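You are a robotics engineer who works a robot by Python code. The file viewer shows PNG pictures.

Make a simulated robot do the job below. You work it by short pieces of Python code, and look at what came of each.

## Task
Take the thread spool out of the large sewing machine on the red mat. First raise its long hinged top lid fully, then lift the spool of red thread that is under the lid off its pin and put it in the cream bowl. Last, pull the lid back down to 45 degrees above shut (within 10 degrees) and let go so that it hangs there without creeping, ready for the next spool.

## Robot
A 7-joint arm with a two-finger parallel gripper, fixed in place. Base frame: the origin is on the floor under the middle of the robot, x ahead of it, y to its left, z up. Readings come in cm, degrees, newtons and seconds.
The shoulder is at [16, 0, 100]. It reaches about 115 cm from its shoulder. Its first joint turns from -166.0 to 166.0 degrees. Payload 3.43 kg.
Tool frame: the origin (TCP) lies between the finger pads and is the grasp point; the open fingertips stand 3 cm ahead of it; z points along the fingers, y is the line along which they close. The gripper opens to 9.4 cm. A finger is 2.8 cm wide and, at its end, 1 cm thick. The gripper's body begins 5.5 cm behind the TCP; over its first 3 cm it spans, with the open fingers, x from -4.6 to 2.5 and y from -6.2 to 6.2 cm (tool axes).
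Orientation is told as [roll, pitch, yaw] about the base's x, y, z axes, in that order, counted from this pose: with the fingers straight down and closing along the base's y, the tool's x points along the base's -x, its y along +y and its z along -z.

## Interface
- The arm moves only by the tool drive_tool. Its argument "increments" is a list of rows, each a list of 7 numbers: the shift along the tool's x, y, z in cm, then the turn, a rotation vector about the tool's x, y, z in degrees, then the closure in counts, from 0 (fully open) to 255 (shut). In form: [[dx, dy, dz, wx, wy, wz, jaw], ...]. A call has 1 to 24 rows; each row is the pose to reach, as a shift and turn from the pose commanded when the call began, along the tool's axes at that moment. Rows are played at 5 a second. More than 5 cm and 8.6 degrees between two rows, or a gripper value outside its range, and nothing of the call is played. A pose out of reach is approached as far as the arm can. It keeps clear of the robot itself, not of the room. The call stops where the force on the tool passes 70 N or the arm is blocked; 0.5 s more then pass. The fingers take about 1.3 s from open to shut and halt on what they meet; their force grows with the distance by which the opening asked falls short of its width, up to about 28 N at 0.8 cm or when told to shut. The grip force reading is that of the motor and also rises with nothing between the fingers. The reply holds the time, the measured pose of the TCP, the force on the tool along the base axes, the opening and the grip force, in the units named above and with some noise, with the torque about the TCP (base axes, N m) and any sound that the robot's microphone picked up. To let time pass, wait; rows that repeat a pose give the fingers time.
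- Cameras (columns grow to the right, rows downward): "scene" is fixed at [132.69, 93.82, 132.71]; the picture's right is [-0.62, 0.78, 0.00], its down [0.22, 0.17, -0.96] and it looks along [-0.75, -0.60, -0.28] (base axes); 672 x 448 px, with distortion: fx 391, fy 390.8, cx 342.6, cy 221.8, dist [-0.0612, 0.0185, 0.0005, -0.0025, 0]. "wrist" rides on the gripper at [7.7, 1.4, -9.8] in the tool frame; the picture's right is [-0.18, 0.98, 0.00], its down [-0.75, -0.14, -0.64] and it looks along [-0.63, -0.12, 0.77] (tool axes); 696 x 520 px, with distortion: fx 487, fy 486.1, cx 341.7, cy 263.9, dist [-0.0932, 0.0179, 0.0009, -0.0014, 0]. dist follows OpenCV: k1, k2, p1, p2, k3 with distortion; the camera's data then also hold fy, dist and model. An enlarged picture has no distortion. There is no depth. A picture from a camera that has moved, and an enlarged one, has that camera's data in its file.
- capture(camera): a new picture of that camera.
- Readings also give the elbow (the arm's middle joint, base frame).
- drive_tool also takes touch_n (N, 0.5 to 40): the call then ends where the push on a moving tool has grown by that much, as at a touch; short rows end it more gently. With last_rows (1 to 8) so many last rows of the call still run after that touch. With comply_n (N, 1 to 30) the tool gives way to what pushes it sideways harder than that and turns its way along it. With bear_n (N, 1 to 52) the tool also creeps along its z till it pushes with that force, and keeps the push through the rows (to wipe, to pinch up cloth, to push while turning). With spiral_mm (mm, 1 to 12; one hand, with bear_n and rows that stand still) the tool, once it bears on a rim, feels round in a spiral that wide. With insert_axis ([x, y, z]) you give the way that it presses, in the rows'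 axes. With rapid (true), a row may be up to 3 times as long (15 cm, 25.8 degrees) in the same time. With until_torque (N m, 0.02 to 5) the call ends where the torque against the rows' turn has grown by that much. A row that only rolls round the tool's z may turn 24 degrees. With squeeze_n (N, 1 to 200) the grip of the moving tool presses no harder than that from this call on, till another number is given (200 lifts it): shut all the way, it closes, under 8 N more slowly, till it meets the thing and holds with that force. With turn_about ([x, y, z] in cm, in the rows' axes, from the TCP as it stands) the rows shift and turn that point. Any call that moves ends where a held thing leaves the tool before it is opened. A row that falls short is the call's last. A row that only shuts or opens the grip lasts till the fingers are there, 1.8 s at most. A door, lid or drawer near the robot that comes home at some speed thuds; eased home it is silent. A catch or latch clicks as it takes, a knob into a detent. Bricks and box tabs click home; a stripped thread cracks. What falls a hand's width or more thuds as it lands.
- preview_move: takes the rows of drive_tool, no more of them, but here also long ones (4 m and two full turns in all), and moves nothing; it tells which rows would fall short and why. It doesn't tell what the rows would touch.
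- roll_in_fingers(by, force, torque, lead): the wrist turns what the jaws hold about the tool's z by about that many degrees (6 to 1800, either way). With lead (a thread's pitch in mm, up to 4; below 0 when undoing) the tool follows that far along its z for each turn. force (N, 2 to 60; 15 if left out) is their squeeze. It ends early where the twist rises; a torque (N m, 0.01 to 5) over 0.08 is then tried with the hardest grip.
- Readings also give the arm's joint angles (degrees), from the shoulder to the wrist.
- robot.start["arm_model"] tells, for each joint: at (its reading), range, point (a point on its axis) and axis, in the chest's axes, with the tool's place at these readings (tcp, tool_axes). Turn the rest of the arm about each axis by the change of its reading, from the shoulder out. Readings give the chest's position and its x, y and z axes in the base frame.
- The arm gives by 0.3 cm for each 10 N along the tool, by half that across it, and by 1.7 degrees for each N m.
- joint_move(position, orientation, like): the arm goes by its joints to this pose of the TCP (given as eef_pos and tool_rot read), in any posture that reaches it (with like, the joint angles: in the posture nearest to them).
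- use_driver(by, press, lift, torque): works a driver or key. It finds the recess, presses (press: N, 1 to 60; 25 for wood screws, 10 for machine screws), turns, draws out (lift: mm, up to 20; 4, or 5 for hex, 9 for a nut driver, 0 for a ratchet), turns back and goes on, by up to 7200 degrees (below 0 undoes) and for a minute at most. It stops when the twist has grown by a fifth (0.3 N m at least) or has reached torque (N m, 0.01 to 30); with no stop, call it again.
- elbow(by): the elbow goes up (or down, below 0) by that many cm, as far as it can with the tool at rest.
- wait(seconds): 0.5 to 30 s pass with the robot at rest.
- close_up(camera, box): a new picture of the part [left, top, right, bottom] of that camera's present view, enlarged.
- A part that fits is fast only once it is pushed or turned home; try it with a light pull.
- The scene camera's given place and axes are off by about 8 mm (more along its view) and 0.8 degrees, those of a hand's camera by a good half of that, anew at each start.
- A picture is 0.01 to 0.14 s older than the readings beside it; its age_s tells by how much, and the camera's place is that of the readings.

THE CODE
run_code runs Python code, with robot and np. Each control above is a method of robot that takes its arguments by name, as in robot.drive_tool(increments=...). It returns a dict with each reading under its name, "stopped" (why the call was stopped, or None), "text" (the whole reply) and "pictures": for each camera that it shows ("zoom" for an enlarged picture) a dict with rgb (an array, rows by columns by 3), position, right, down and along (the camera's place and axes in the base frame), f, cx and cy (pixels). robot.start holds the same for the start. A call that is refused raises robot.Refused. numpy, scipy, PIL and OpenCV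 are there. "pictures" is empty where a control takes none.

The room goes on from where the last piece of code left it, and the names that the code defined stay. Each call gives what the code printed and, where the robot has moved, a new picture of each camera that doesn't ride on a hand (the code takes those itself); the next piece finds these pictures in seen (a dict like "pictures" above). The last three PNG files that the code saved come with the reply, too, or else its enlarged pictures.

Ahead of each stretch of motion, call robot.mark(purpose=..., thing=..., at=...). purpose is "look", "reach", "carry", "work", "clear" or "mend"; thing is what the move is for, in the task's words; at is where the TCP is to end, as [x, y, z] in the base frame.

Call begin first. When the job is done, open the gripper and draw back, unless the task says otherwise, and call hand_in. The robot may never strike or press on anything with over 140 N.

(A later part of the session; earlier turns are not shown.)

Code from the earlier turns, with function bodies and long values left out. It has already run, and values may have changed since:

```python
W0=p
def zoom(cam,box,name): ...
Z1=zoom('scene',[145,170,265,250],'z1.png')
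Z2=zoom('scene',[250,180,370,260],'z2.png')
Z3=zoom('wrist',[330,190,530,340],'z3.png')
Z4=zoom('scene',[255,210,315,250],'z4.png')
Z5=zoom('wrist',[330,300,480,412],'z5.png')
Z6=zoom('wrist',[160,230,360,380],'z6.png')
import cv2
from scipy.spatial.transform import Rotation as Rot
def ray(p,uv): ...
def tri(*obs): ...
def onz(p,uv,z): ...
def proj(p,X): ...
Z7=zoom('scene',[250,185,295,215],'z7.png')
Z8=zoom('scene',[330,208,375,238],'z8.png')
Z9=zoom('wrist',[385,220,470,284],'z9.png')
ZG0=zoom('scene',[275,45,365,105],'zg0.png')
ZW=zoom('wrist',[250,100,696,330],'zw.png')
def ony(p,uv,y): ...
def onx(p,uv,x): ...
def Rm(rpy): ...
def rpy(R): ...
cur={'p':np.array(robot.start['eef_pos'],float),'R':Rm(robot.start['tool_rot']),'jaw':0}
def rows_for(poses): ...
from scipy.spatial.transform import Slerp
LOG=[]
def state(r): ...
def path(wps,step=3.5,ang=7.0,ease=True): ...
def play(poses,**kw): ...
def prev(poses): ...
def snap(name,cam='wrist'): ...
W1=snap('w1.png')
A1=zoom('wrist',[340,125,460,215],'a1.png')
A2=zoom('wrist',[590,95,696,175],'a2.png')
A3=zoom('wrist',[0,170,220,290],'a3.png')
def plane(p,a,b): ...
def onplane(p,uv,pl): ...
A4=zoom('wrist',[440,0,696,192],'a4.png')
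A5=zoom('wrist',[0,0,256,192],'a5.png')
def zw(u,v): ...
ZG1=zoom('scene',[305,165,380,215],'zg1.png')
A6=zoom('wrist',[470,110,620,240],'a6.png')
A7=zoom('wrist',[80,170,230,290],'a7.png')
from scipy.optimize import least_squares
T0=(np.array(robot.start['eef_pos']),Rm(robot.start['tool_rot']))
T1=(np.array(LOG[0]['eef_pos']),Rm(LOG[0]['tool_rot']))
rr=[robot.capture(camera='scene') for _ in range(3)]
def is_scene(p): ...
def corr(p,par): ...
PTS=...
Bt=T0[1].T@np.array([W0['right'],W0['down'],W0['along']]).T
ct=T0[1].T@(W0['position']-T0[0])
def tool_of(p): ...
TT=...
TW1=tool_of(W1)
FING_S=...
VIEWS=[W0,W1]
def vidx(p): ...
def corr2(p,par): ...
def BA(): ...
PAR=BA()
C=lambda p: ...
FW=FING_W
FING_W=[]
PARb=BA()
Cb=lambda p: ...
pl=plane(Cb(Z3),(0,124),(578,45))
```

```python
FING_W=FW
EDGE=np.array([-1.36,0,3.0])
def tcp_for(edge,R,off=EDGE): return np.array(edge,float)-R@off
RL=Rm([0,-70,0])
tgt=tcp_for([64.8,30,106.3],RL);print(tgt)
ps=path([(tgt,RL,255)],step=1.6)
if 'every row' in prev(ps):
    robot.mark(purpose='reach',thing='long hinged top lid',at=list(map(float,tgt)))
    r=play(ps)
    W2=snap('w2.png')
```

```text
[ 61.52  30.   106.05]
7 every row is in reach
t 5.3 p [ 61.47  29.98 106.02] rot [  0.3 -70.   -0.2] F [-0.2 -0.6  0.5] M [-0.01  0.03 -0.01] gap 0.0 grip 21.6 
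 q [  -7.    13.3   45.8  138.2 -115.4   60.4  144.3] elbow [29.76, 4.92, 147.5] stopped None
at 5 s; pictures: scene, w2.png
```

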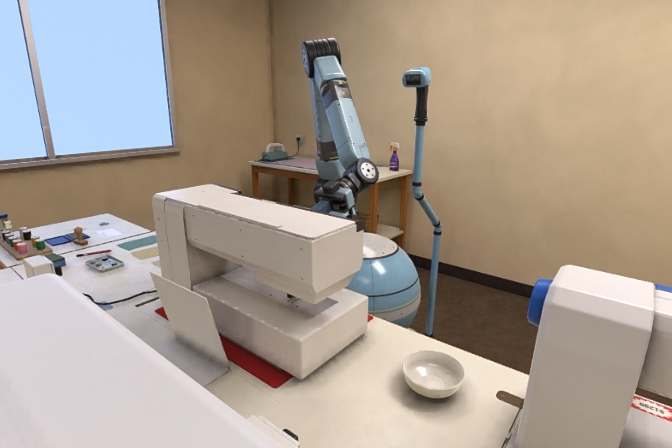

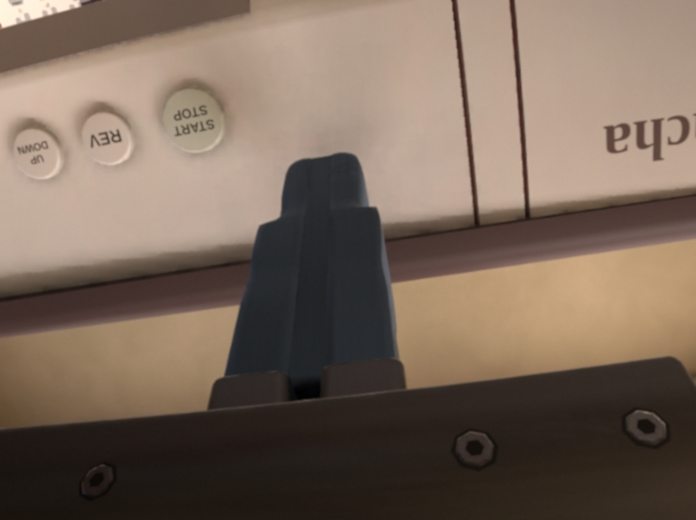

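```python
B1=zoom('wrist',[440,170,560,260],'b1.png')
B2=zoom('wrist',[80,240,200,330],'b2.png')
B3=zoom('wrist',[560,90,696,192],'b3.png')
B4=robot.close_up(camera='wrist',box=[0,30,240,210])['pictures']['zoom']
```

```text
b1.png {'position': array([ 49.67,  31.31, 102.3 ]), 'right': array([0.06, 0.98, 0.17]), 'down': array([-0.34, -0.14,  0.93]), 'along': array([ 0.94, -0.11,  0.33]), 'f': 2709.2, 'cx': -549.2, 'cy': 537.8, 'age_s': 0.031} (517, 696, 3)
b2.png {'position': array([ 49.67,  31.31, 102.3 ]), 'right': array([0.06, 0.98, 0.17]), 'down': array([-0.34, -0.14,  0.93]), 'along': array([ 0.94, -0.11,  0.33]), 'f': 2691.9, 'cx': 1484.6, 'cy': 139.2, 'age_s': 0.031} (517, 696, 3)
b3.png {'position': array([ 49.67,  31.31, 102.3 ]), 'right': array([0.06, 0.98, 0.17]), 'down': array([-0.34, -0.14,  0.93]), 'along': array([ 0.94, -0.11,  0.33]), 'f': 2185.8, 'cx': -1003.1, 'cy': 841.8, 'age_s': 0.031} (517, 696, 3)
at 5 s; pictures: b1.png, b2.png, b3.png
```

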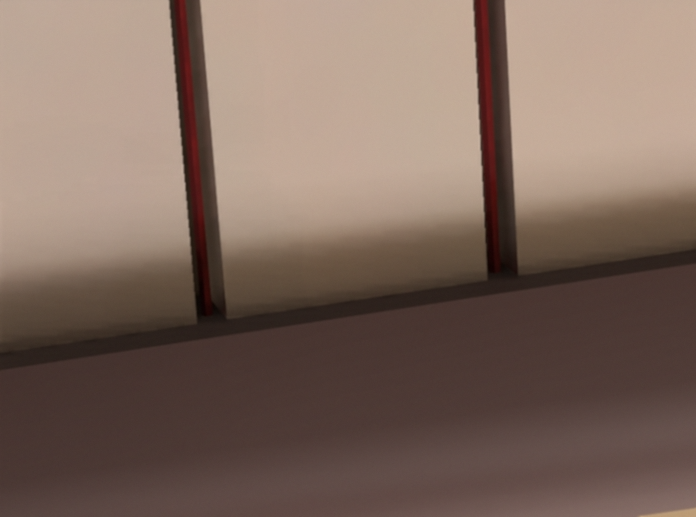

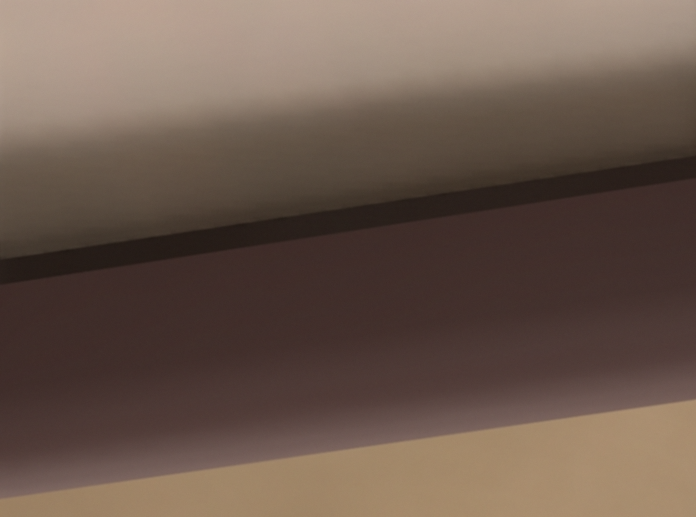

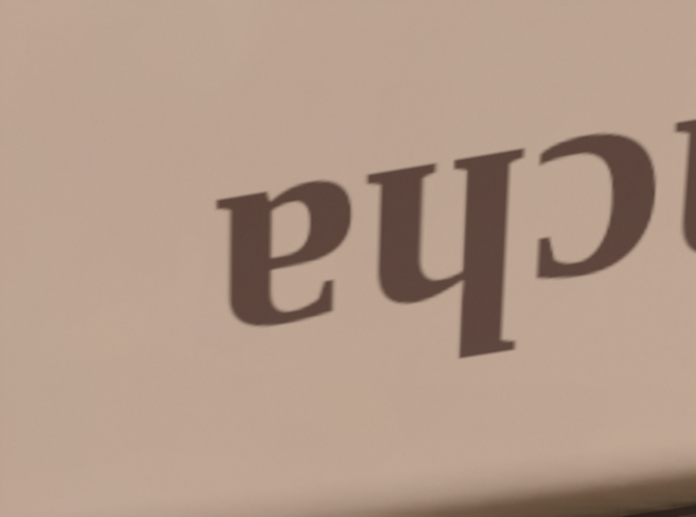

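```python
VIEWS.append(W2)
PTS['h'].append((B3,(487,353)))
PTS['a']=[(A4,(94,236)),(B3,(217,200))]
PTS['slit1']=[(A1,(256,192)),(B1,(212,320))]
PTS['slit2']=[(A1,(473,155)),(B1,(503,276))]
PAR=BA()
pl=plane(C(Z3),(0,124),(578,45))
for p,uv in[(B2,(0,283)),(B2,(696,178)),(B1,(0,369)),(B1,(696,263))]: print('rail edge',onplane(C(p),uv,pl))
tgt=tcp_for([67.3,30,106.3],RL)
robot.mark(purpose='reach',thing='long hinged top lid',at=list(map(float,tcp_for([66.7,30,106.3],RL))))
r=play(path([(tgt,RL,255)],step=0.25,ease=False),touch_n=3)
print(r['text']);print('edge',np.array(r['eef_pos'])+Rm(r['tool_rot'])@EDGE)
W3=snap('w3.png')
```

```text
cost 11.213357683392566 n 123 par [ 0.05  0.16 -0.1  -0.49  0.74 -0.1   0.26 -0.31  1.    0.21  0.11  0.07
  1.36 -0.01 -0.01 -0.   -0.03  0.03 -0.05  0.03 -0.04  0.01 -0.01 -0.01
  0.02 -0.02  0.05 -0.01  0.    0.01  0.04]
backc [ 82.97  -3.18 109.62]
frontc [ 69.45  -3.24 109.61]
mark [ 72.91  -1.83 109.65]
strip [ 83.04  11.69 109.86]
tab1 [ 69.36  24.07 109.65]
tab2 [ 70.1   19.11 109.66]
tab3 [ 69.34  19.12 109.65]
brown [ 69.39   5.98 109.65]
s [ 66.7   16.78 103.3 ]
o [ 66.65  16.19 103.33]
Vtip [ 66.62  45.54 104.61]
Vs [ 66.59  46.2  105.89]
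l [ 66.58  43.92 105.93]
h [ 66.59  40.45 105.89]
a [ 66.76  38.74 104.57]
slit1 [ 66.75  34.43 107.22]
slit2 [ 66.73  36.12 107.22]
rail edge [ 66.15  20.08 107.19]
rail edge [ 66.22  24.76 107.21]
rail edge [ 66.38  33.1  107.22]
rail edge [ 66.45  37.13 107.23]
t 7.5 p [ 63.02  30.06 106.04] rot [  0.2 -69.8   0. ] F [-2.2  0.  -1.6] M [-0.01  0.04 -0.04] gap 0.0 grip 22.4 
 q [  -6.4   14.5   45.   136.6 -116.7   59.7  143.6] elbow [31.03, 4.49, 147.44] stopped stopped in row 9: the force on the tool changed by as much as was asked; the commanded pose now lies on the row's line, as far along as the tool got
clock: 7.5
eef_pos: [63.02, 30.06, 106.04]
tool_rot: [0.2, -69.8, 0.0]
contact_force: [-2.2, 0.0, -1.6]
moment: [-0.01, 0.04, -0.04]
finger_gap: 0.0
grip_force: 22.4
joint angles: [-6.4, 14.5, 45.0, 136.6, -116.7, 59.7, 143.6]
elbow: [31.03, 4.49, 147.44]
joints allow a turn about the tool's z of: [30.0, -320.0]
chest position: [16.13, 0.02, 99.82]
chest axes: [[1.0, 0.0, -0.0004], [0.0, 1.0, 0.0], [0.0004, 0.0, 1.0]]
stopped in row 9: the force on the tool changed by as much as was asked; the commanded pose now lies on the row's line, as far along as the tool got
edge [ 66.31  30.07 106.28]
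at 8 s; pictures: scene, w3.png
```

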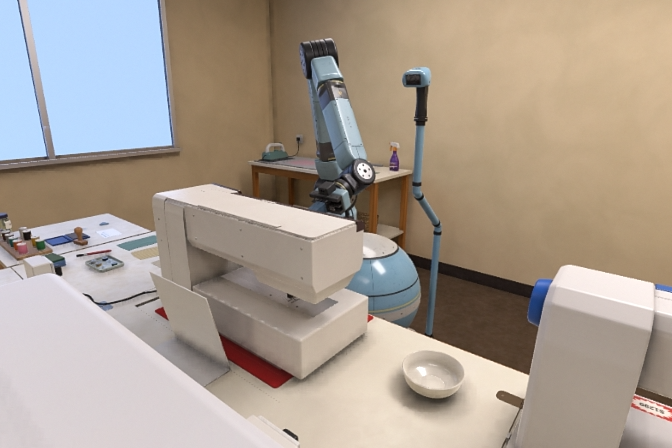

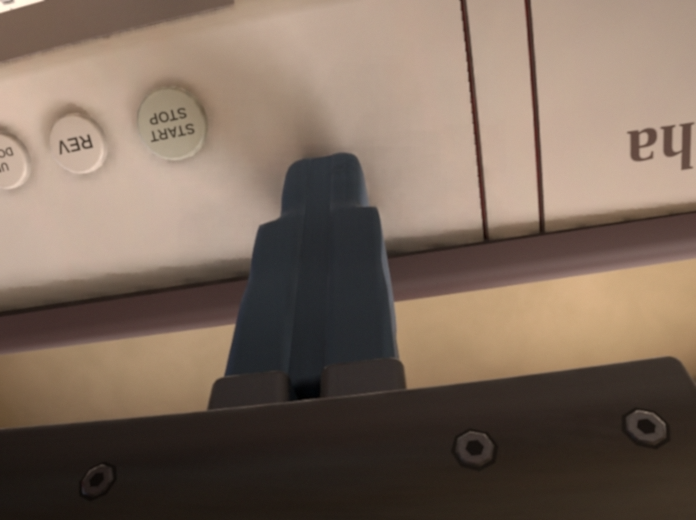

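```python
E=[(66.40,106.55),(66.42,106.9),(66.45,107.25),(66.56,107.6),(66.70,108.0),(66.85,108.4),(67.0,108.8),(67.15,109.2),(67.3,109.6)]
ps=[(tcp_for([x,30,z],RL),RL,255) for x,z in E]
robot.mark(purpose='work',thing='long hinged top lid',at=list(map(float,ps[-1][0])))
r=play(ps,touch_n=18)
print('edge',np.array(r['eef_pos'])+Rm(r['tool_rot'])@EDGE)
W4=snap('w4.png')
Z10=zoom('scene',[250,180,370,260],'z10.png')
```

```text
t 9.0 p [ 63.14  30.   106.75] rot [ -0.2 -69.8   0.2] F [-2.5  0.2 -4.1] M [0.02 0.11 0.02] gap 0.0 grip 22.1 
 q [  -6.3   13.5   45.   136.3 -115.6   58.9  142.6] elbow [29.87, 4.59, 147.55] stopped stopped in row 5: the force on the tool changed by as much as was asked; the commanded pose now lies on the row's line, as far along as the tool got
edge [ 66.43  30.   106.99]
z10.png {'position': array([132.69,  93.82, 132.71]), 'right': array([-0.62,  0.78,  0.  ]), 'down': array([ 0.22,  0.17, -0.96]), 'along': array([-0.75, -0.6 , -0.28]), 'f': 2183.6, 'cx': 518.4, 'cy': 234.0, 'age_s': 0.04} (448, 672, 3)
at 9 s; pictures: scene, w4.png, z10.png
```

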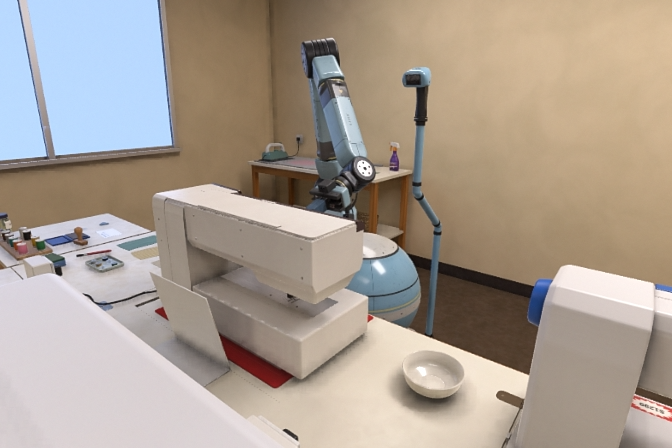

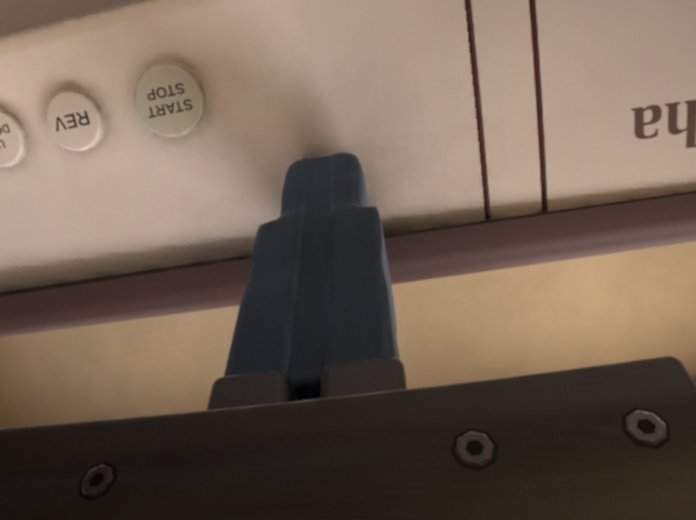

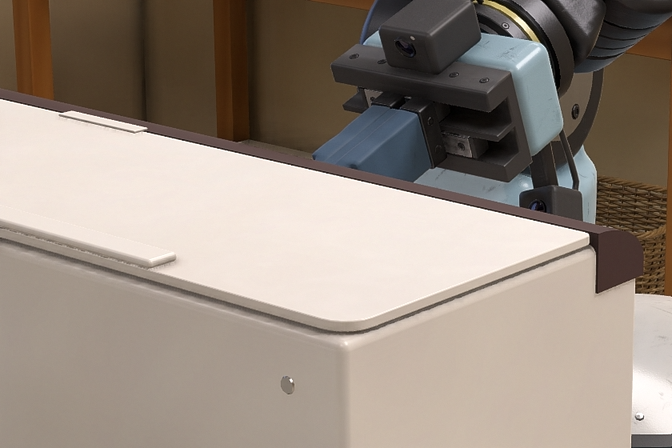

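```python
print(LOG[-1]['text'])
def shift(a,b,box):
    x0,y0,x1,y1=box
    g=lambda p:cv2.cvtColor(p['rgb'],cv2.COLOR_RGB2GRAY)[y0:y1,x0:x1].astype(np.float32)
    M=np.eye(2,3,dtype=np.float32)
    _,M=cv2.findTransformECC(g(a),g(b),M,cv2.MOTION_TRANSLATION);return M[:,2]
print('tab',shift(Z2,Z10,(50,108,160,140)),'strip',shift(Z2,Z10,(120,240,190,275)),'screw',shift(Z2,Z10,(270,365,310,405)),'railend',shift(Z2,Z10,(575,235,640,300)))
Z11=zoom('scene',[298,212,366,257],'z11.png')
Z12=zoom('scene',[160,185,220,225],'z12.png')
Z13=zoom('scene',[200,176,260,216],'z13.png')
```

```text
clock: 9.0
eef_pos: [63.14, 30.0, 106.75]
tool_rot: [-0.2, -69.8, 0.2]
contact_force: [-2.5, 0.2, -4.1]
moment: [0.02, 0.11, 0.02]
finger_gap: 0.0
grip_force: 22.1
joint angles: [-6.3, 13.5, 45.0, 136.3, -115.6, 58.9, 142.6]
elbow: [29.87, 4.59, 147.55]
joints allow a turn about the tool's z of: [30.0, -320.0]
chest position: [16.14, 0.03, 99.81]
chest axes: [[1.0, 0.0, -0.0005], [0.0, 1.0, -0.0001], [0.0005, 0.0001, 1.0]]
stopped in row 5: the force on the tool changed by as much as was asked; the commanded pose now lies on the row's line, as far along as the tool got
tab [-0.24  0.08] strip [-0.49  0.2 ] screw [-0.47 -1.78] railend [-0.26  0.09]
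z11.png {'position': array([132.69,  93.82, 132.71]), 'right': array([-0.62,  0.78,  0.  ]), 'down': array([ 0.22,  0.17, -0.96]), 'along': array([-0.75, -0.6 , -0.28]), 'f': 3862.6, 'cx': 440.3, 'cy': 98.3, 'age_s': 0.04} (448, 672, 3)
z12.png {'position': array([132.69,  93.82, 132.71]), 'right': array([-0.62,  0.78,  0.  ]), 'down': array([ 0.22,  0.17, -0.96]), 'along': array([-0.75, -0.6 , -0.28]), 'f': 4278.6, 'cx': 2017.7, 'cy': 410.5, 'age_s': 0.04} (448, 672, 3)
z13.png {'position': array([132.69,  93.82, 132.71]), 'right': array([-0.62,  0.78,  0.  ]), 'down': array([ 0.22,  0.17, -0.96]), 'along': array([-0.75, -0.6 , -0.28]), 'f': 4327.0, 'cx': 1587.3, 'cy': 511.9, 'age_s': 0.04} (448, 672, 3)
at 9 s; pictures: z11.png, z12.png, z13.png
```

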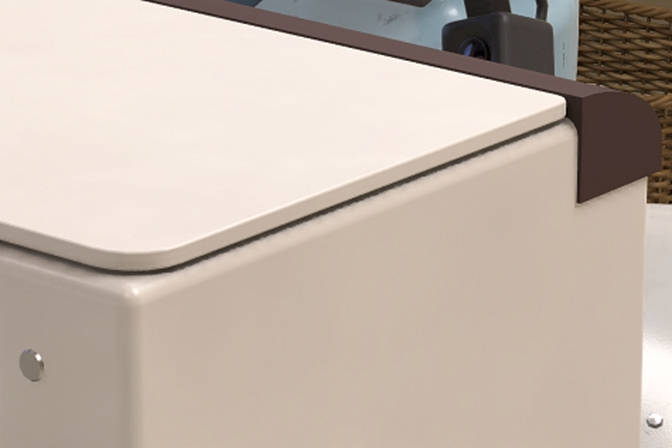

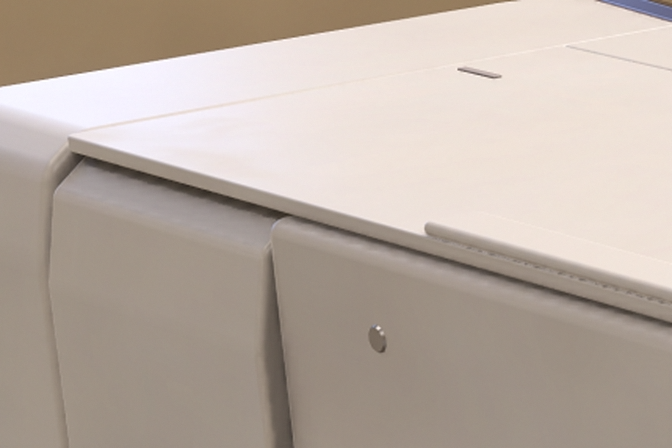

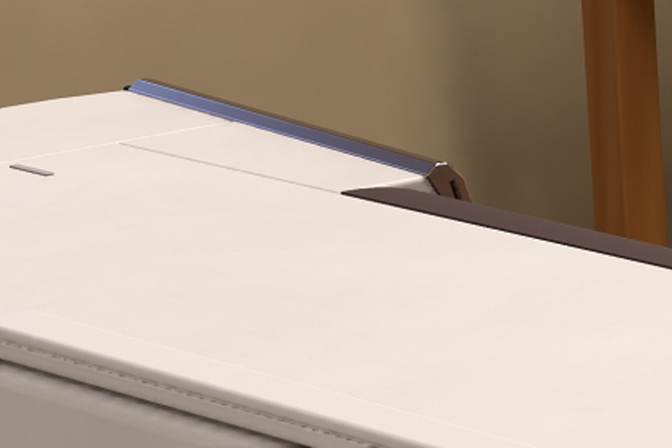

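```python
for z in (109.4,109.6,109.8): print(z,'plate corner',onz(C(Z8),(378,205),z),'rail top',onz(C(Z8),(402,204),z),'edge',onz(C(Z11),(200,243),z))
print('body end',onx(C(A4),(688,150),66.9),'rail end',onx(C(A4),(694,380),67.0))
def Rb(ax,a): return Rot.from_euler(ax,a,degrees=True).as_matrix()
RC=Rb('x',-13)@Rm([0,-45,0]);CORN=np.array([1.36,4.7,3.0])
print(rpy(RC),RC@CORN,RC@(CORN*[1,-1,1]))
HX,HZ=82.5,109.4
def arc(th,r=12.3): return np.array([HX-r*np.cos(np.radians(th)),47.8,HZ+r*np.sin(np.radians(th))])
tg=tcp_for([70.3,49.1,109.9],RC,CORN);print(tg)
Rh=Slerp([0,1],Rot.from_matrix([RL,RC]))
ps=path([([61.3,30.6,107.2],Rh(0.03).as_matrix(),235),([62.0,36.5,113.0],Rh(0.5).as_matrix(),90),(tg+[-1.5,-0.3,1.6],Rh(0.95).as_matrix(),0),(tg,RC,0)],step=2.2)
for p,R,j in ps:
    g=4.7*(1-j/255);print(p,int(j),p+R@[1.36,g,3],p+R@[-1.36,g,3])
prev(ps+[(tcp_for(arc(t),RC,CORN),RC,0) for t in (0,20,40,60,80,100,115)])
```

```text
109.4 plate corner [ 69.64  48.25 109.4 ] rail top [ 69.39  48.48 109.4 ] edge [ 81.61  48.54 109.4 ]
109.6 plate corner [ 70.18  48.64 109.6 ] rail top [ 69.93  48.87 109.6 ] edge [ 82.05  48.93 109.6 ]
109.8 plate corner [ 70.73  49.03 109.8 ] rail top [ 70.48  49.26 109.8 ] edge [ 82.49  49.32 109.8 ]
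body end [ 66.9   48.4  104.93] rail end [ 67.    48.64 108.69]
[-18.08 -43.55  12.68] [ 1.16  3.89 -4.06] [ 1.16 -5.27 -1.95]
[ 69.14  45.21 113.96]
[ 62.26  30.18 106.87] 247 [ 64.6   30.31 104.55] [ 65.55  30.31 107.1 ]
[ 61.3   30.69 107.27] 231 [ 63.61  31.1  104.92] [ 64.59  31.12 107.46]
[ 61.36  31.82 108.47] 195 [ 63.56  32.82 105.98] [ 64.67  32.9  108.46]
[ 61.52  33.32 110.2 ] 159 [ 63.6   34.9  107.53] [ 64.83  35.04 109.95]
[ 61.75  34.99 111.91] 123 [ 63.7   37.15 109.04] [ 65.05  37.34 111.39]
[ 62.02  36.62 113.06] 88 [ 63.85  39.33 109.96] [ 65.32  39.57 112.24]
[ 62.62  38.44 113.81] 70 [ 64.34  41.4  110.54] [ 65.9   41.68 112.76]
[ 63.64  40.49 114.49] 53 [ 65.25  43.7  111.05] [ 66.89  44.02 113.2 ]
[ 64.92  42.47 115.05] 35 [ 66.41  45.92 111.43] [ 68.13  46.27 113.51]
[ 66.3   44.05 115.42] 17 [ 67.67  47.74 111.62] [ 69.48  48.13 113.62]
[ 67.65  44.92 115.56] 0 [ 68.88  48.85 111.57] [ 70.76  49.27 113.49]
[ 68.63  45.17 114.65] 0 [ 69.82  49.07 110.61] [ 71.73  49.49 112.5 ]
[ 69.14  45.21 113.96] 0 [ 70.3  49.1 109.9] [ 72.22  49.53 111.77]
20 every row is in reach
at 9 s; pictures: scene
```

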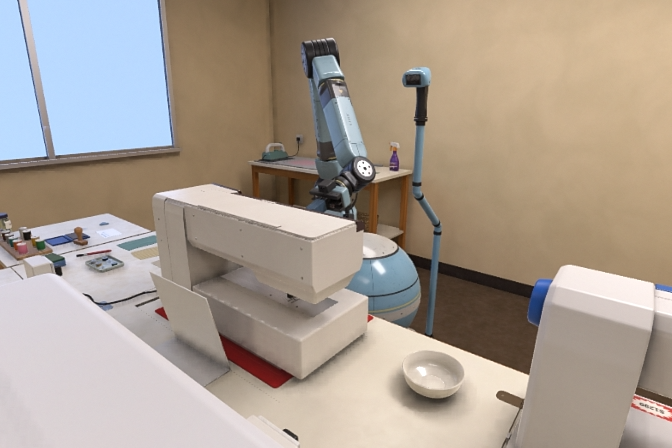

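```python
tg=tcp_for([70.4,49.4,109.9],RC,CORN)
ps=path([([61.3,30.6,107.2],Rh(0.03).as_matrix(),245),([62.0,36.5,113.0],Rh(0.5).as_matrix(),90),(tg+[-1.5,-0.3,1.6],Rh(0.95).as_matrix(),0),(tg,RC,0)],step=2.2)
robot.mark(purpose='reach',thing='long hinged top lid',at=list(map(float,tg)))
r=play(ps);R5=r
print('corner',np.array(r['eef_pos'])+Rm(r['tool_rot'])@CORN)
W5=snap('w5.png')
D1=zoom('wrist',[440,60,560,150],'d1.png')
D2=zoom('scene',[325,200,385,240],'d2.png')
```

```text
t 12.0 p [ 69.26  45.4  114.03] rot [-18.4 -44.   12.7] F [0.4 0.1 0. ] M [ 0.   -0.03 -0.01] gap 9.34 grip 0.1 
 q [-15.6  26.8  48.7  98.1 -73.1  68.7  86.7] elbow [39.33, 9.84, 143.22] stopped None
corner [ 70.47  49.27 109.97]
d1.png {'position': array([ 56.9 ,  47.07, 115.08]), 'right': array([ 0.13,  0.99, -0.09]), 'down': array([0.07, 0.08, 0.99]), 'along': array([ 0.99, -0.14, -0.06]), 'f': 2596.1, 'cx': -521.8, 'cy': 1131.8, 'age_s': 0.036} (517, 696, 3)
d2.png {'position': array([132.69,  93.82, 132.71]), 'right': array([-0.62,  0.78,  0.  ]), 'down': array([ 0.22,  0.17, -0.96]), 'along': array([-0.75, -0.6 , -0.28]), 'f': 4370.2, 'cx': 196.7, 'cy': 244.1, 'age_s': 0.034} (448, 672, 3)
at 12 s; pictures: scene, w5.png, d1.png, d2.png
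```

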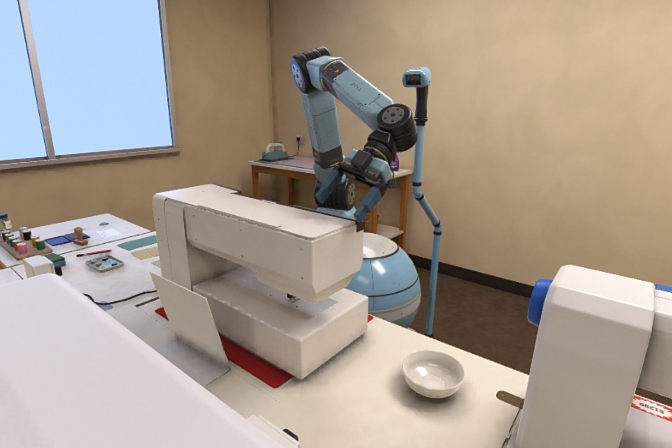

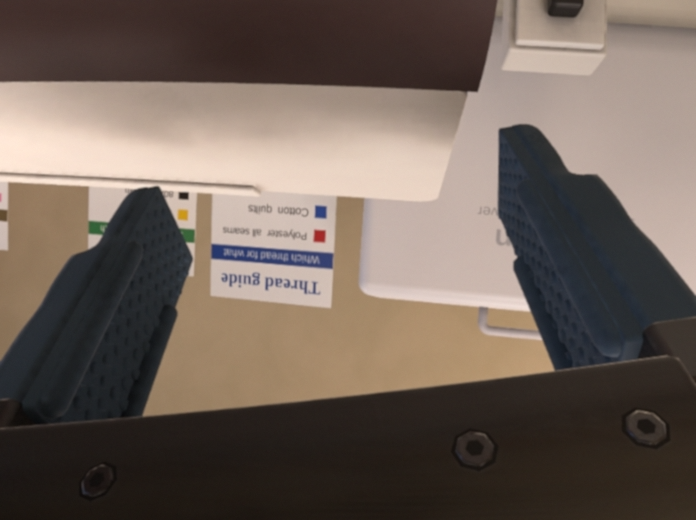

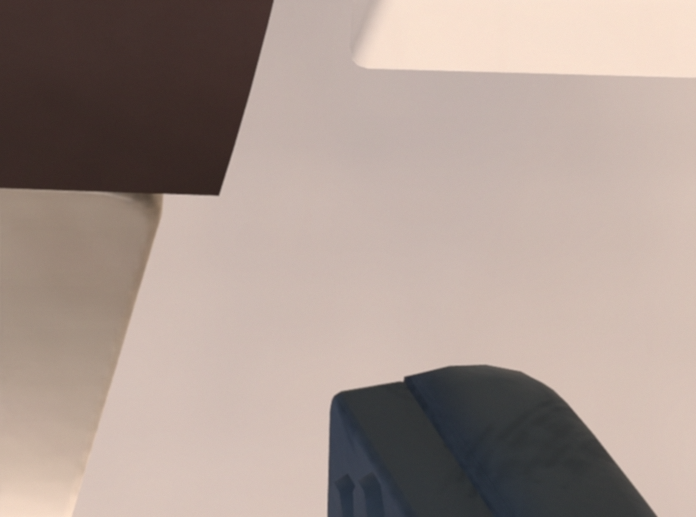

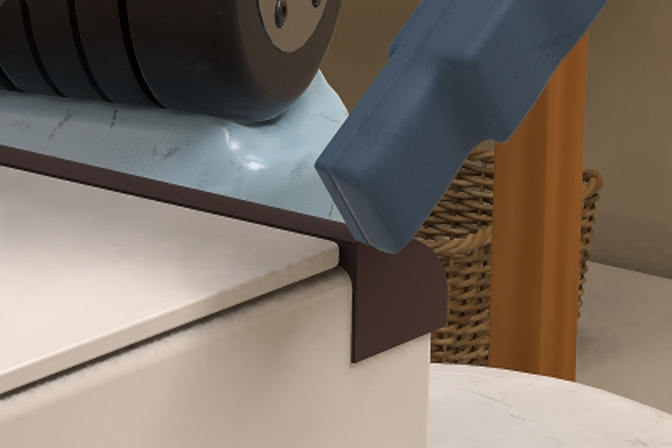

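```python
D3=zoom('wrist',[210,150,330,240],'d3.png')
D4=zoom('wrist',[380,130,500,220],'d4.png')
VIEWS.append(W5)
T5=(np.array(R5['eef_pos']),Rm(R5['tool_rot']))
TT.append(((T5[0]+tool_of(W5)[0])/2,Slerp([0,1],Rot.from_matrix([T5[1],tool_of(W5)[1]]))(0.5).as_matrix()))
FING_S+=[(D2,(357,240),(1,1),2),(D2,(315,165),(-1,1),2)]
PTS['railtop']=[(D1,(219,195)),(D2,(357,243))]
PTS['platec']=[(D1,(163,200)),(D2,(339,245))]
PTS['pad']=[(D1,(333,395)),(D2,(357,240))]
PAR=BA()
print('corner by pose',TT[2][0]+TT[2][1]@CORN)
for nm in('railtop','platec','pad'): print(nm,tri(*[(C(p),uv) for p,uv in PTS[nm]]))
yy=tri(*[(C(p),uv) for p,uv in PTS['platec']])[0][1]
for uv in[(300,259),(300,279),(300,285),(20,369),(20,387),(20,394)]: print(uv,ony(C(D2),uv,yy))
```

```text
d3.png {'position': array([ 56.9 ,  47.07, 115.08]), 'right': array([ 0.13,  0.99, -0.09]), 'down': array([0.07, 0.08, 0.99]), 'along': array([ 0.99, -0.14, -0.06]), 'f': 2753.0, 'cx': 757.2, 'cy': 652.7, 'age_s': 0.036} (517, 696, 3)
d4.png {'position': array([ 56.9 ,  47.07, 115.08]), 'right': array([ 0.13,  0.99, -0.09]), 'down': array([0.07, 0.08, 0.99]), 'along': array([ 0.99, -0.14, -0.06]), 'f': 2718.6, 'cx': -209.6, 'cy': 763.0, 'age_s': 0.036} (517, 696, 3)
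cost 12.00452050026723 n 145 par [ 0.02 -0.09 -0.07 -0.61  0.76 -0.13  0.26 -0.31  1.    0.2   0.12  0.08
  1.36 -0.01 -0.01 -0.   -0.02  0.02 -0.06  0.03 -0.04  0.01 -0.02 -0.02
  0.02 -0.01  0.05 -0.01  0.    0.01  0.03 -0.01  0.01 -0.01  0.    0.01
  0.01]
backc [ 82.95  -3.17 109.64]
frontc [ 69.44  -3.23 109.62]
mark [ 72.89  -1.83 109.66]
strip [ 83.01  11.69 109.9 ]
tab1 [ 69.33  24.06 109.69]
tab2 [ 70.08  19.1  109.69]
tab3 [ 69.33  19.12 109.69]
brown [ 69.38   5.99 109.67]
s [ 66.7   16.78 103.3 ]
o [ 66.66  16.19 103.33]
Vtip [ 66.63  45.55 104.61]
Vs [ 66.6   46.21 105.89]
l [ 66.6   43.93 105.93]
h [ 66.6   40.45 105.9 ]
a [ 66.77  38.74 104.57]
slit1 [ 66.76  34.43 107.23]
slit2 [ 66.74  36.13 107.22]
railtop [ 69.46  48.52 109.52]
platec [ 69.67  48.3  109.46]
pad [ 70.56  49.25 110.  ]
corner by pose [ 70.48  49.25 110.  ]
railtop (array([ 69.47,  48.52, 109.51]), [0.0, 0.0])
platec (array([ 69.68,  48.28, 109.46]), [0.02, 0.02])
pad (array([ 70.56,  49.27, 109.98]), [0.03, 0.03])
(300, 259) [ 70.92  48.28 109.5 ]
(300, 279) [ 70.91  48.28 109.11]
(300, 285) [ 70.91  48.28 108.99]
(20, 369) [ 78.89  48.28 109.42]
(20, 387) [ 78.89  48.28 109.1 ]
(20, 394) [ 78.89  48.28 108.98]
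at 12 s; pictures: d3.png, d4.png
```

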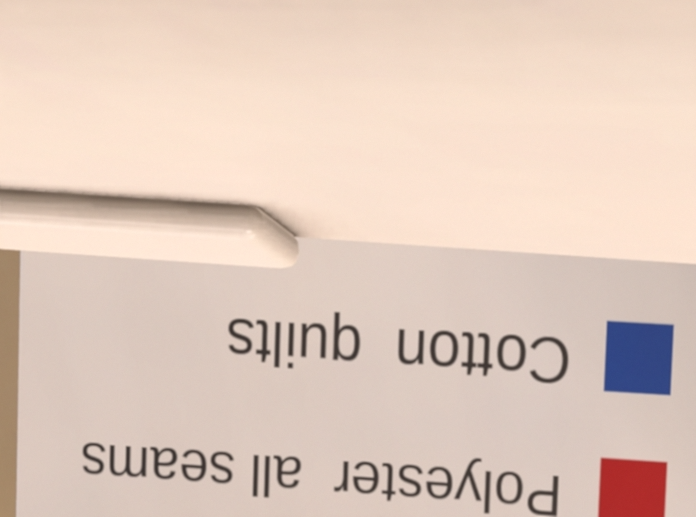

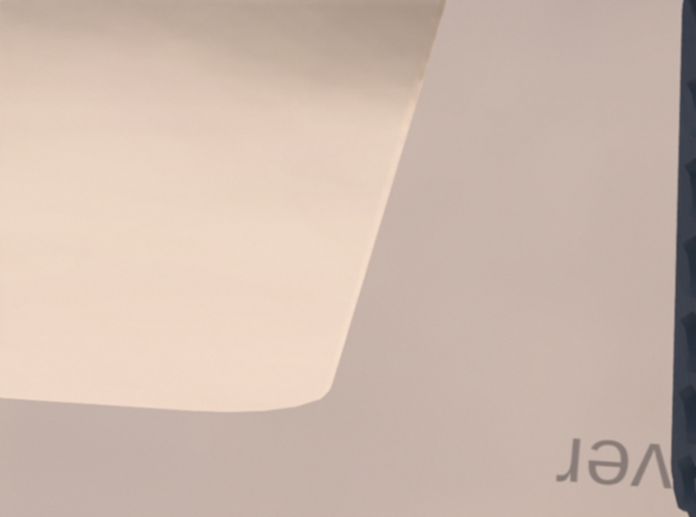

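```python
for p,uv in[(D1,(160,220)),(D1,(72,515)),(D4,(444,0)),(D4,(333,382)),(D4,(200,411)),(D4,(0,398)),(D3,(696,264)),(D3,(300,237)),(D3,(258,205)),(D3,(0,189))]: print(onz(C(p),uv,109.46))
OFF=np.array([70.56,49.27,109.98])-np.array([70.4,49.4,109.9])
def ctcp(c,R=RC): return tcp_for(np.array(c)-OFF,R,CORN)
cs=[(70.54,49.15,109.7),(70.52,48.95,109.4),(70.5,48.75,109.22)]+[(70.5,y,109.2) for y in np.arange(48.6,47.85,-0.1)]
ps=[(ctcp(c),RC,0) for c in cs]
robot.mark(purpose='reach',thing='long hinged top lid',at=list(map(float,ctcp((70.5,48.28,109.2)))))
r=play(ps,touch_n=3)
def corner(r): return np.array(r['eef_pos'])+Rm(r['tool_rot'])@CORN
print('corner',corner(r))
E1=zoom('wrist',[440,60,560,150],'d1.png')
E2=zoom('scene',[325,200,385,240],'d2.png')
```

```text
[ 69.88  48.31 109.46]
[ 74.31  48.33 109.46]
[ 72.3   48.3  109.46]
[ 81.85  48.36 109.46]
[ 83.48  47.23 109.46]
[ 83.48  45.34 109.46]
[ 83.41  42.74 109.46]
[ 83.34  38.86 109.46]
[ 82.02  38.86 109.46]
[ 82.03  36.36 109.46]
t 14.3 p [ 69.16  44.45 113.34] rot [-18.1 -44.2  12.7] F [1.5 1.5 0.1] M [ 0.13 -0.04 -0.03] gap 9.43 grip 1.0 
 q [-14.9  26.2  48.3  99.9 -73.5  67.2  87.7] elbow [38.81, 9.26, 143.44] stopped stopped in row 9: the force on the tool changed by as much as was asked; the commanded pose now lies on the row's line, as far along as the tool got
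corner [ 70.36  48.35 109.3 ]
d1.png {'position': array([ 57.01,  46.26, 114.35]), 'right': array([ 0.13,  0.99, -0.09]), 'down': array([0.07, 0.08, 0.99]), 'along': array([ 0.99, -0.14, -0.06]), 'f': 2596.1, 'cx': -521.8, 'cy': 1131.8, 'age_s': 0.042} (517, 696, 3)
d2.png {'position': array([132.69,  93.82, 132.71]), 'right': array([-0.62,  0.78,  0.  ]), 'down': array([ 0.22,  0.17, -0.96]), 'along': array([-0.75, -0.6 , -0.28]), 'f': 4370.2, 'cx': 196.7, 'cy': 244.1, 'age_s': 0.04} (448, 672, 3)
at 14 s; pictures: scene, d1.png, d2.png
```

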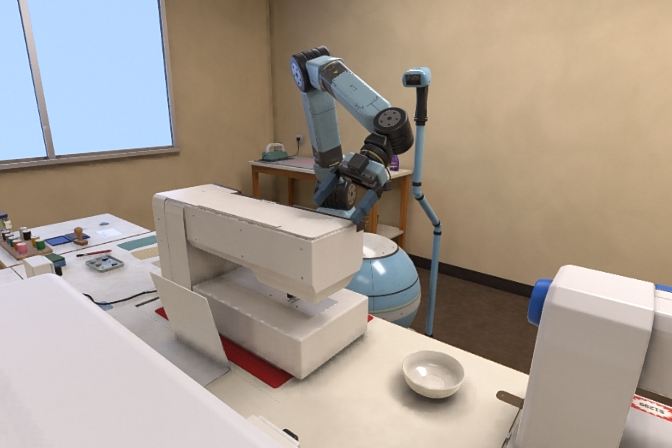

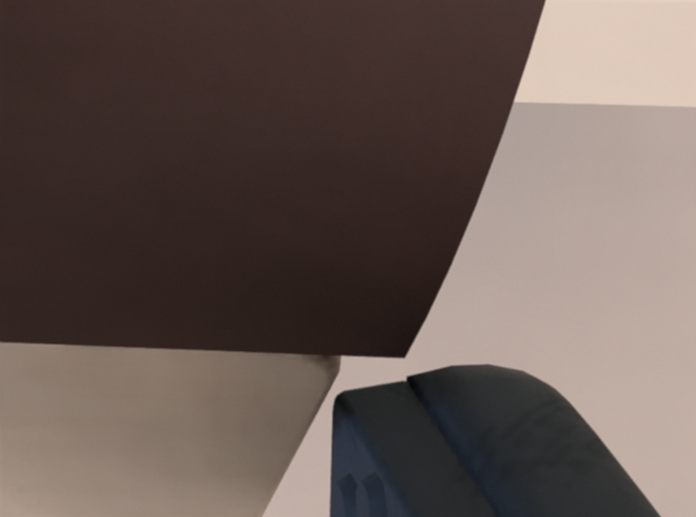

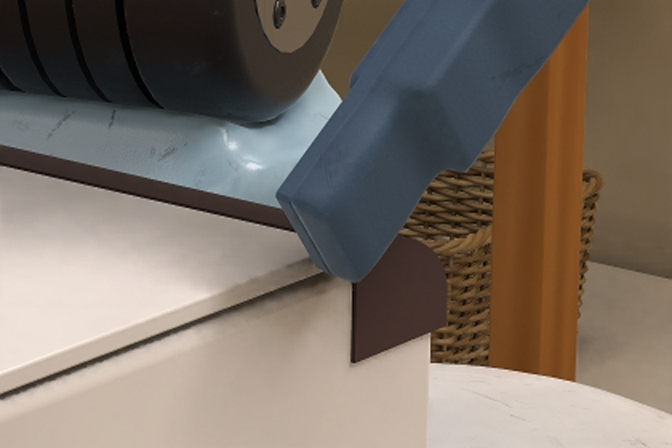

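```python
C0=np.array([70.5,48.3,109.2]);cur.update(p=ctcp(C0),R=RC)
H=np.array([83.0,0,109.4])
def swing(c,th,H=None):
    H=globals()['H'] if H is None else H
    h=np.array([H[0],c[1],H[2]]);return h+Rb('y',th)@(np.array(c)-h)
Cp=C0+[0,-0.24,0]
cs=[C0+[0,-0.12,0],Cp,Cp]+[swing(Cp,t) for t in(0.5,1.5,3,5,7.5,10,12.5,14,15)]
ps=[(ctcp(c),RC,0) for c in cs]
robot.mark(purpose='work',thing='long hinged top lid',at=list(map(float,ps[-1][0])))
r=play(ps)
print('corner',corner(r))
W6=snap('w6.png')
E3=zoom('scene',[325,190,385,230],'d2.png')
E4=zoom('scene',[250,180,370,260],'d3.png')
```

```text
t 17.0 p [ 69.6   44.49 116.51] rot [-17.9 -44.1  12.5] F [-0.6  4.3 -2.5] M [0.08 0.01 0.07] gap 9.43 grip 0.5 
 q [-14.2  24.7  48.8  97.3 -70.9  67.9  83.7] elbow [37.81, 8.66, 143.96] stopped None
corner [ 70.8   48.39 112.48]
d2.png {'position': array([132.69,  93.82, 132.71]), 'right': array([-0.62,  0.78,  0.  ]), 'down': array([ 0.22,  0.17, -0.96]), 'along': array([-0.75, -0.6 , -0.28]), 'f': 4367.1, 'cx': 196.8, 'cy': 355.8, 'age_s': 0.025} (448, 672, 3)
d3.png {'position': array([132.69,  93.82, 132.71]), 'right': array([-0.62,  0.78,  0.  ]), 'down': array([ 0.22,  0.17, -0.96]), 'along': array([-0.75, -0.6 , -0.28]), 'f': 2183.6, 'cx': 518.4, 'cy': 234.0, 'age_s': 0.025} (448, 672, 3)
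at 17 s; pictures: scene, w6.png, d2.png, d3.png
```

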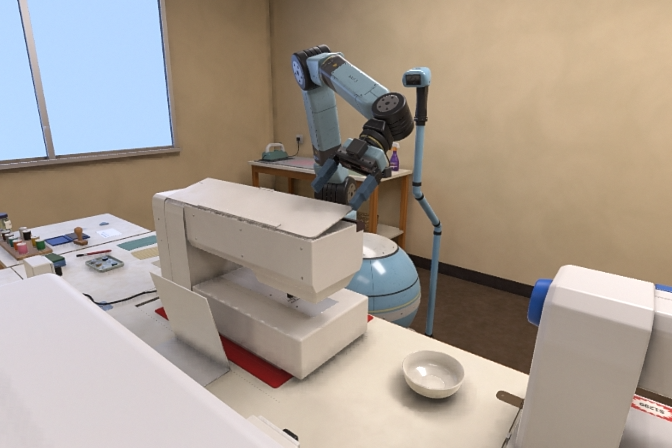

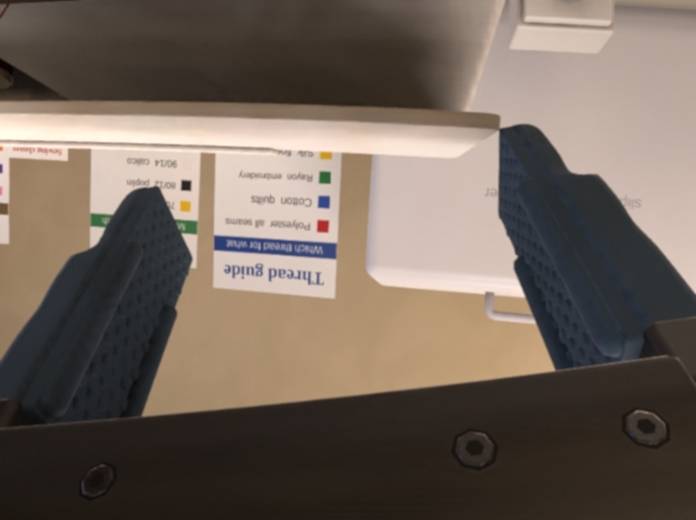

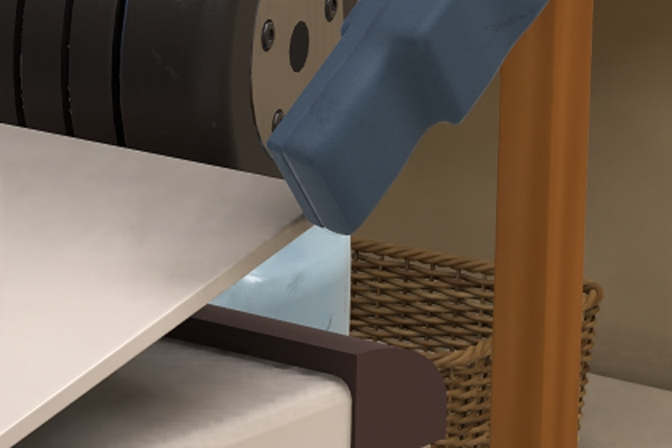

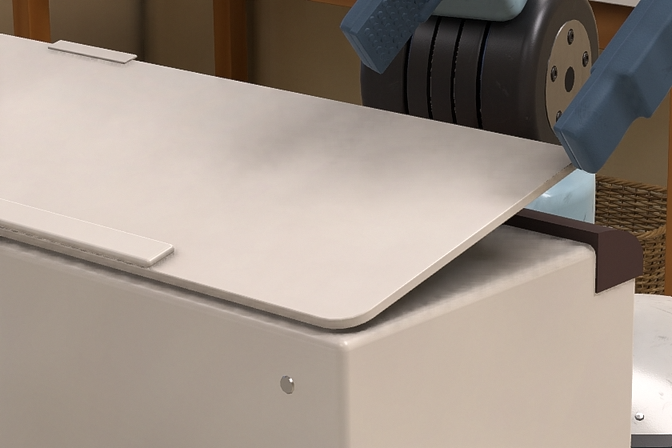

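```python
E5=zoom('scene',[255,210,315,250],'e5.png')
E6=zoom('scene',[298,205,366,250],'e6.png')
E7=zoom('wrist',[440,80,560,170],'e7.png')
for a,b in[(Z2,E4)]:
    print('screw',shift(a,b,(270,365,310,405)),'railend',shift(a,b,(600,235,650,300)))
```

```text
e5.png {'position': array([132.69,  93.82, 132.71]), 'right': array([-0.62,  0.78,  0.  ]), 'down': array([ 0.22,  0.17, -0.96]), 'along': array([-0.75, -0.6 , -0.28]), 'f': 4367.1, 'cx': 979.6, 'cy': 132.3, 'age_s': 0.025} (448, 672, 3)
e6.png {'position': array([132.69,  93.82, 132.71]), 'right': array([-0.62,  0.78,  0.  ]), 'down': array([ 0.22,  0.17, -0.96]), 'along': array([-0.75, -0.6 , -0.28]), 'f': 3862.6, 'cx': 440.3, 'cy': 167.5, 'age_s': 0.025} (448, 672, 3)
e7.png {'position': array([ 57.15,  46.09, 117.36]), 'right': array([ 0.13,  0.99, -0.09]), 'down': array([0.07, 0.08, 0.99]), 'along': array([ 0.99, -0.14, -0.06]), 'f': 2622.7, 'cx': -528.2, 'cy': 1028.1, 'age_s': 0.027} (517, 696, 3)
screw [-0.8 -0.2] railend [-0.51 -0.12]
at 17 s; pictures: e5.png, e6.png, e7.png
```

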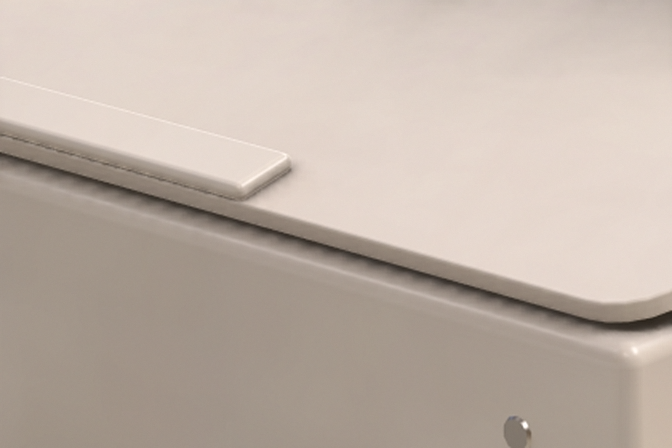

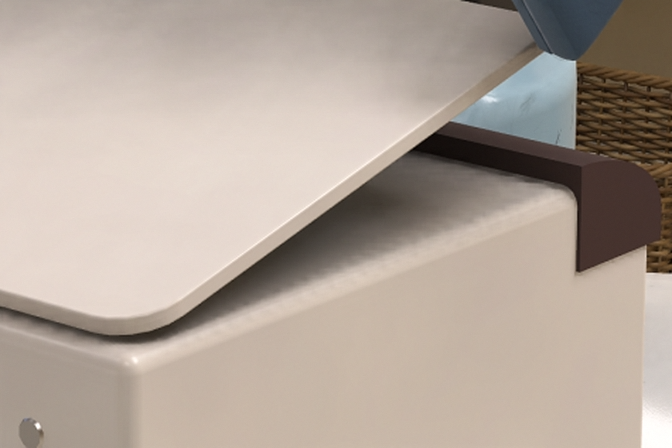

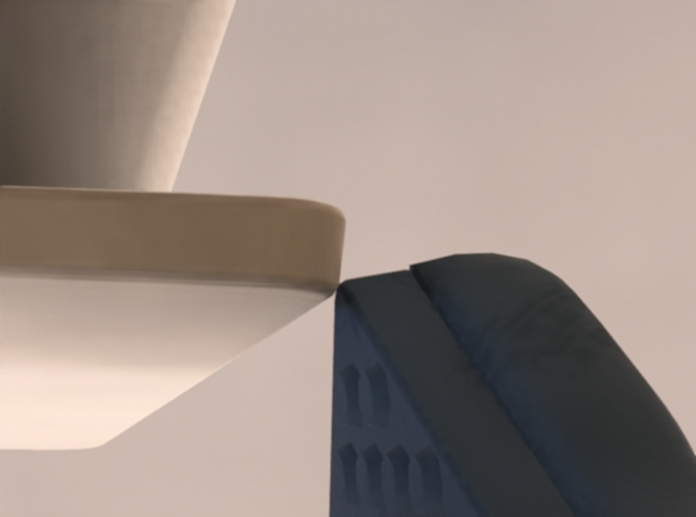

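```python
def line_y(p,a,b,y):
    A=ony(C(p),a,y)[[0,2]];B=ony(C(p),b,y)[[0,2]];d=(B-A)/np.linalg.norm(B-A);return A,B,np.degrees(np.arctan2(d[1],-d[0]))
print(line_y(Z11,(200,256),(540,128),48.3),line_y(E6,(200,303),(520,68),48.3))
a0=[ony(C(Z4),uv,38.8) for uv in[(243,184),(292,174)]]+[ony(C(Z2),(147,127),24.06)]
a1=[ony(C(E5),np.array(uv)+[1.3,.3],38.8) for uv in[(239,183),(286,157)]]+[ony(C(E4),(137.6,56.2),24.06)]
print(np.array(a0),np.array(a1))
for th in (14.3,):
    Rr=Rb('y',th)[np.ix_([0,2],[0,2])]
    for a,b in zip(a0,a1): print(np.linalg.solve(np.eye(2)-Rr,b[[0,2]]-Rr@a[[0,2]]))
```

```text
(array([ 81.35, 109.13]), array([ 70.64, 109.07]), np.float64(-0.3104316427959592)) (array([ 81.34, 109.57]), array([ 71.39, 112.02]), np.float64(13.862643136521442))
[[ 82.87  38.8  109.83]
 [ 81.71  38.8  109.73]
 [ 69.37  24.06 109.73]] [[ 82.94  38.8  109.86]
 [ 81.8   38.8  110.06]
 [ 69.73  24.06 112.94]]
[ 83.02 109.59]
[ 83.08 109.52]
[ 82.37 109.9 ]
at 17 s; pictures: none, as the robot has not moved
```

```python
c15=swing(Cp,15)+[0,-0.2,0];H=np.array([83.2,0,109.45]);TH0=14.2
def lidc(th): return swing(c15,th-TH0)+[0,-0.05*(th-TH0)/80,0]
cs=[c15+[0,0.06,0],c15]+[lidc(t) for t in(15.5,18,22,27,32,37,42,47,52,57,61,64,65)]
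ps=[(ctcp(c),RC,0) for c in cs]
robot.mark(purpose='work',thing='long hinged top lid',at=list(map(float,ps[-1][0])))
r=play(ps)
print('corner',corner(r),cs[-1])
W7=snap('w7.png')
F1=zoom('scene',[285,160,390,250],'f1.png')
F2=zoom('wrist',[440,80,560,170],'f2.png')
```

```text
t 20.3 p [ 76.3   44.47 124.77] rot [-17.2 -43.7  12.3] F [-1.  11.4 -3.7] M [0.34 0.04 0.13] gap 9.43 grip 0.8 
 q [-13.   27.3  49.   82.  -67.7  71.6  69.3] elbow [40.02, 8.96, 142.89] stopped None
corner [ 77.44  48.41 120.75] [ 77.73  47.83 120.89]
f1.png {'position': array([132.69,  93.82, 132.71]), 'right': array([-0.62,  0.78,  0.  ]), 'down': array([ 0.22,  0.17, -0.96]), 'along': array([-0.75, -0.6 , -0.28]), 'f': 1940.5, 'cx': 361.0, 'cy': 307.7, 'age_s': 0.019} (448, 672, 3)
f2.png {'position': array([ 64.1 ,  46.06, 126.03]), 'right': array([ 0.13,  0.99, -0.08]), 'down': array([0.08, 0.07, 0.99]), 'along': array([ 0.99, -0.13, -0.07]), 'f': 2622.7, 'cx': -528.2, 'cy': 1028.1, 'age_s': 0.021} (517, 696, 3)
at 20 s; pictures: scene, w7.png, f1.png, f2.png
```

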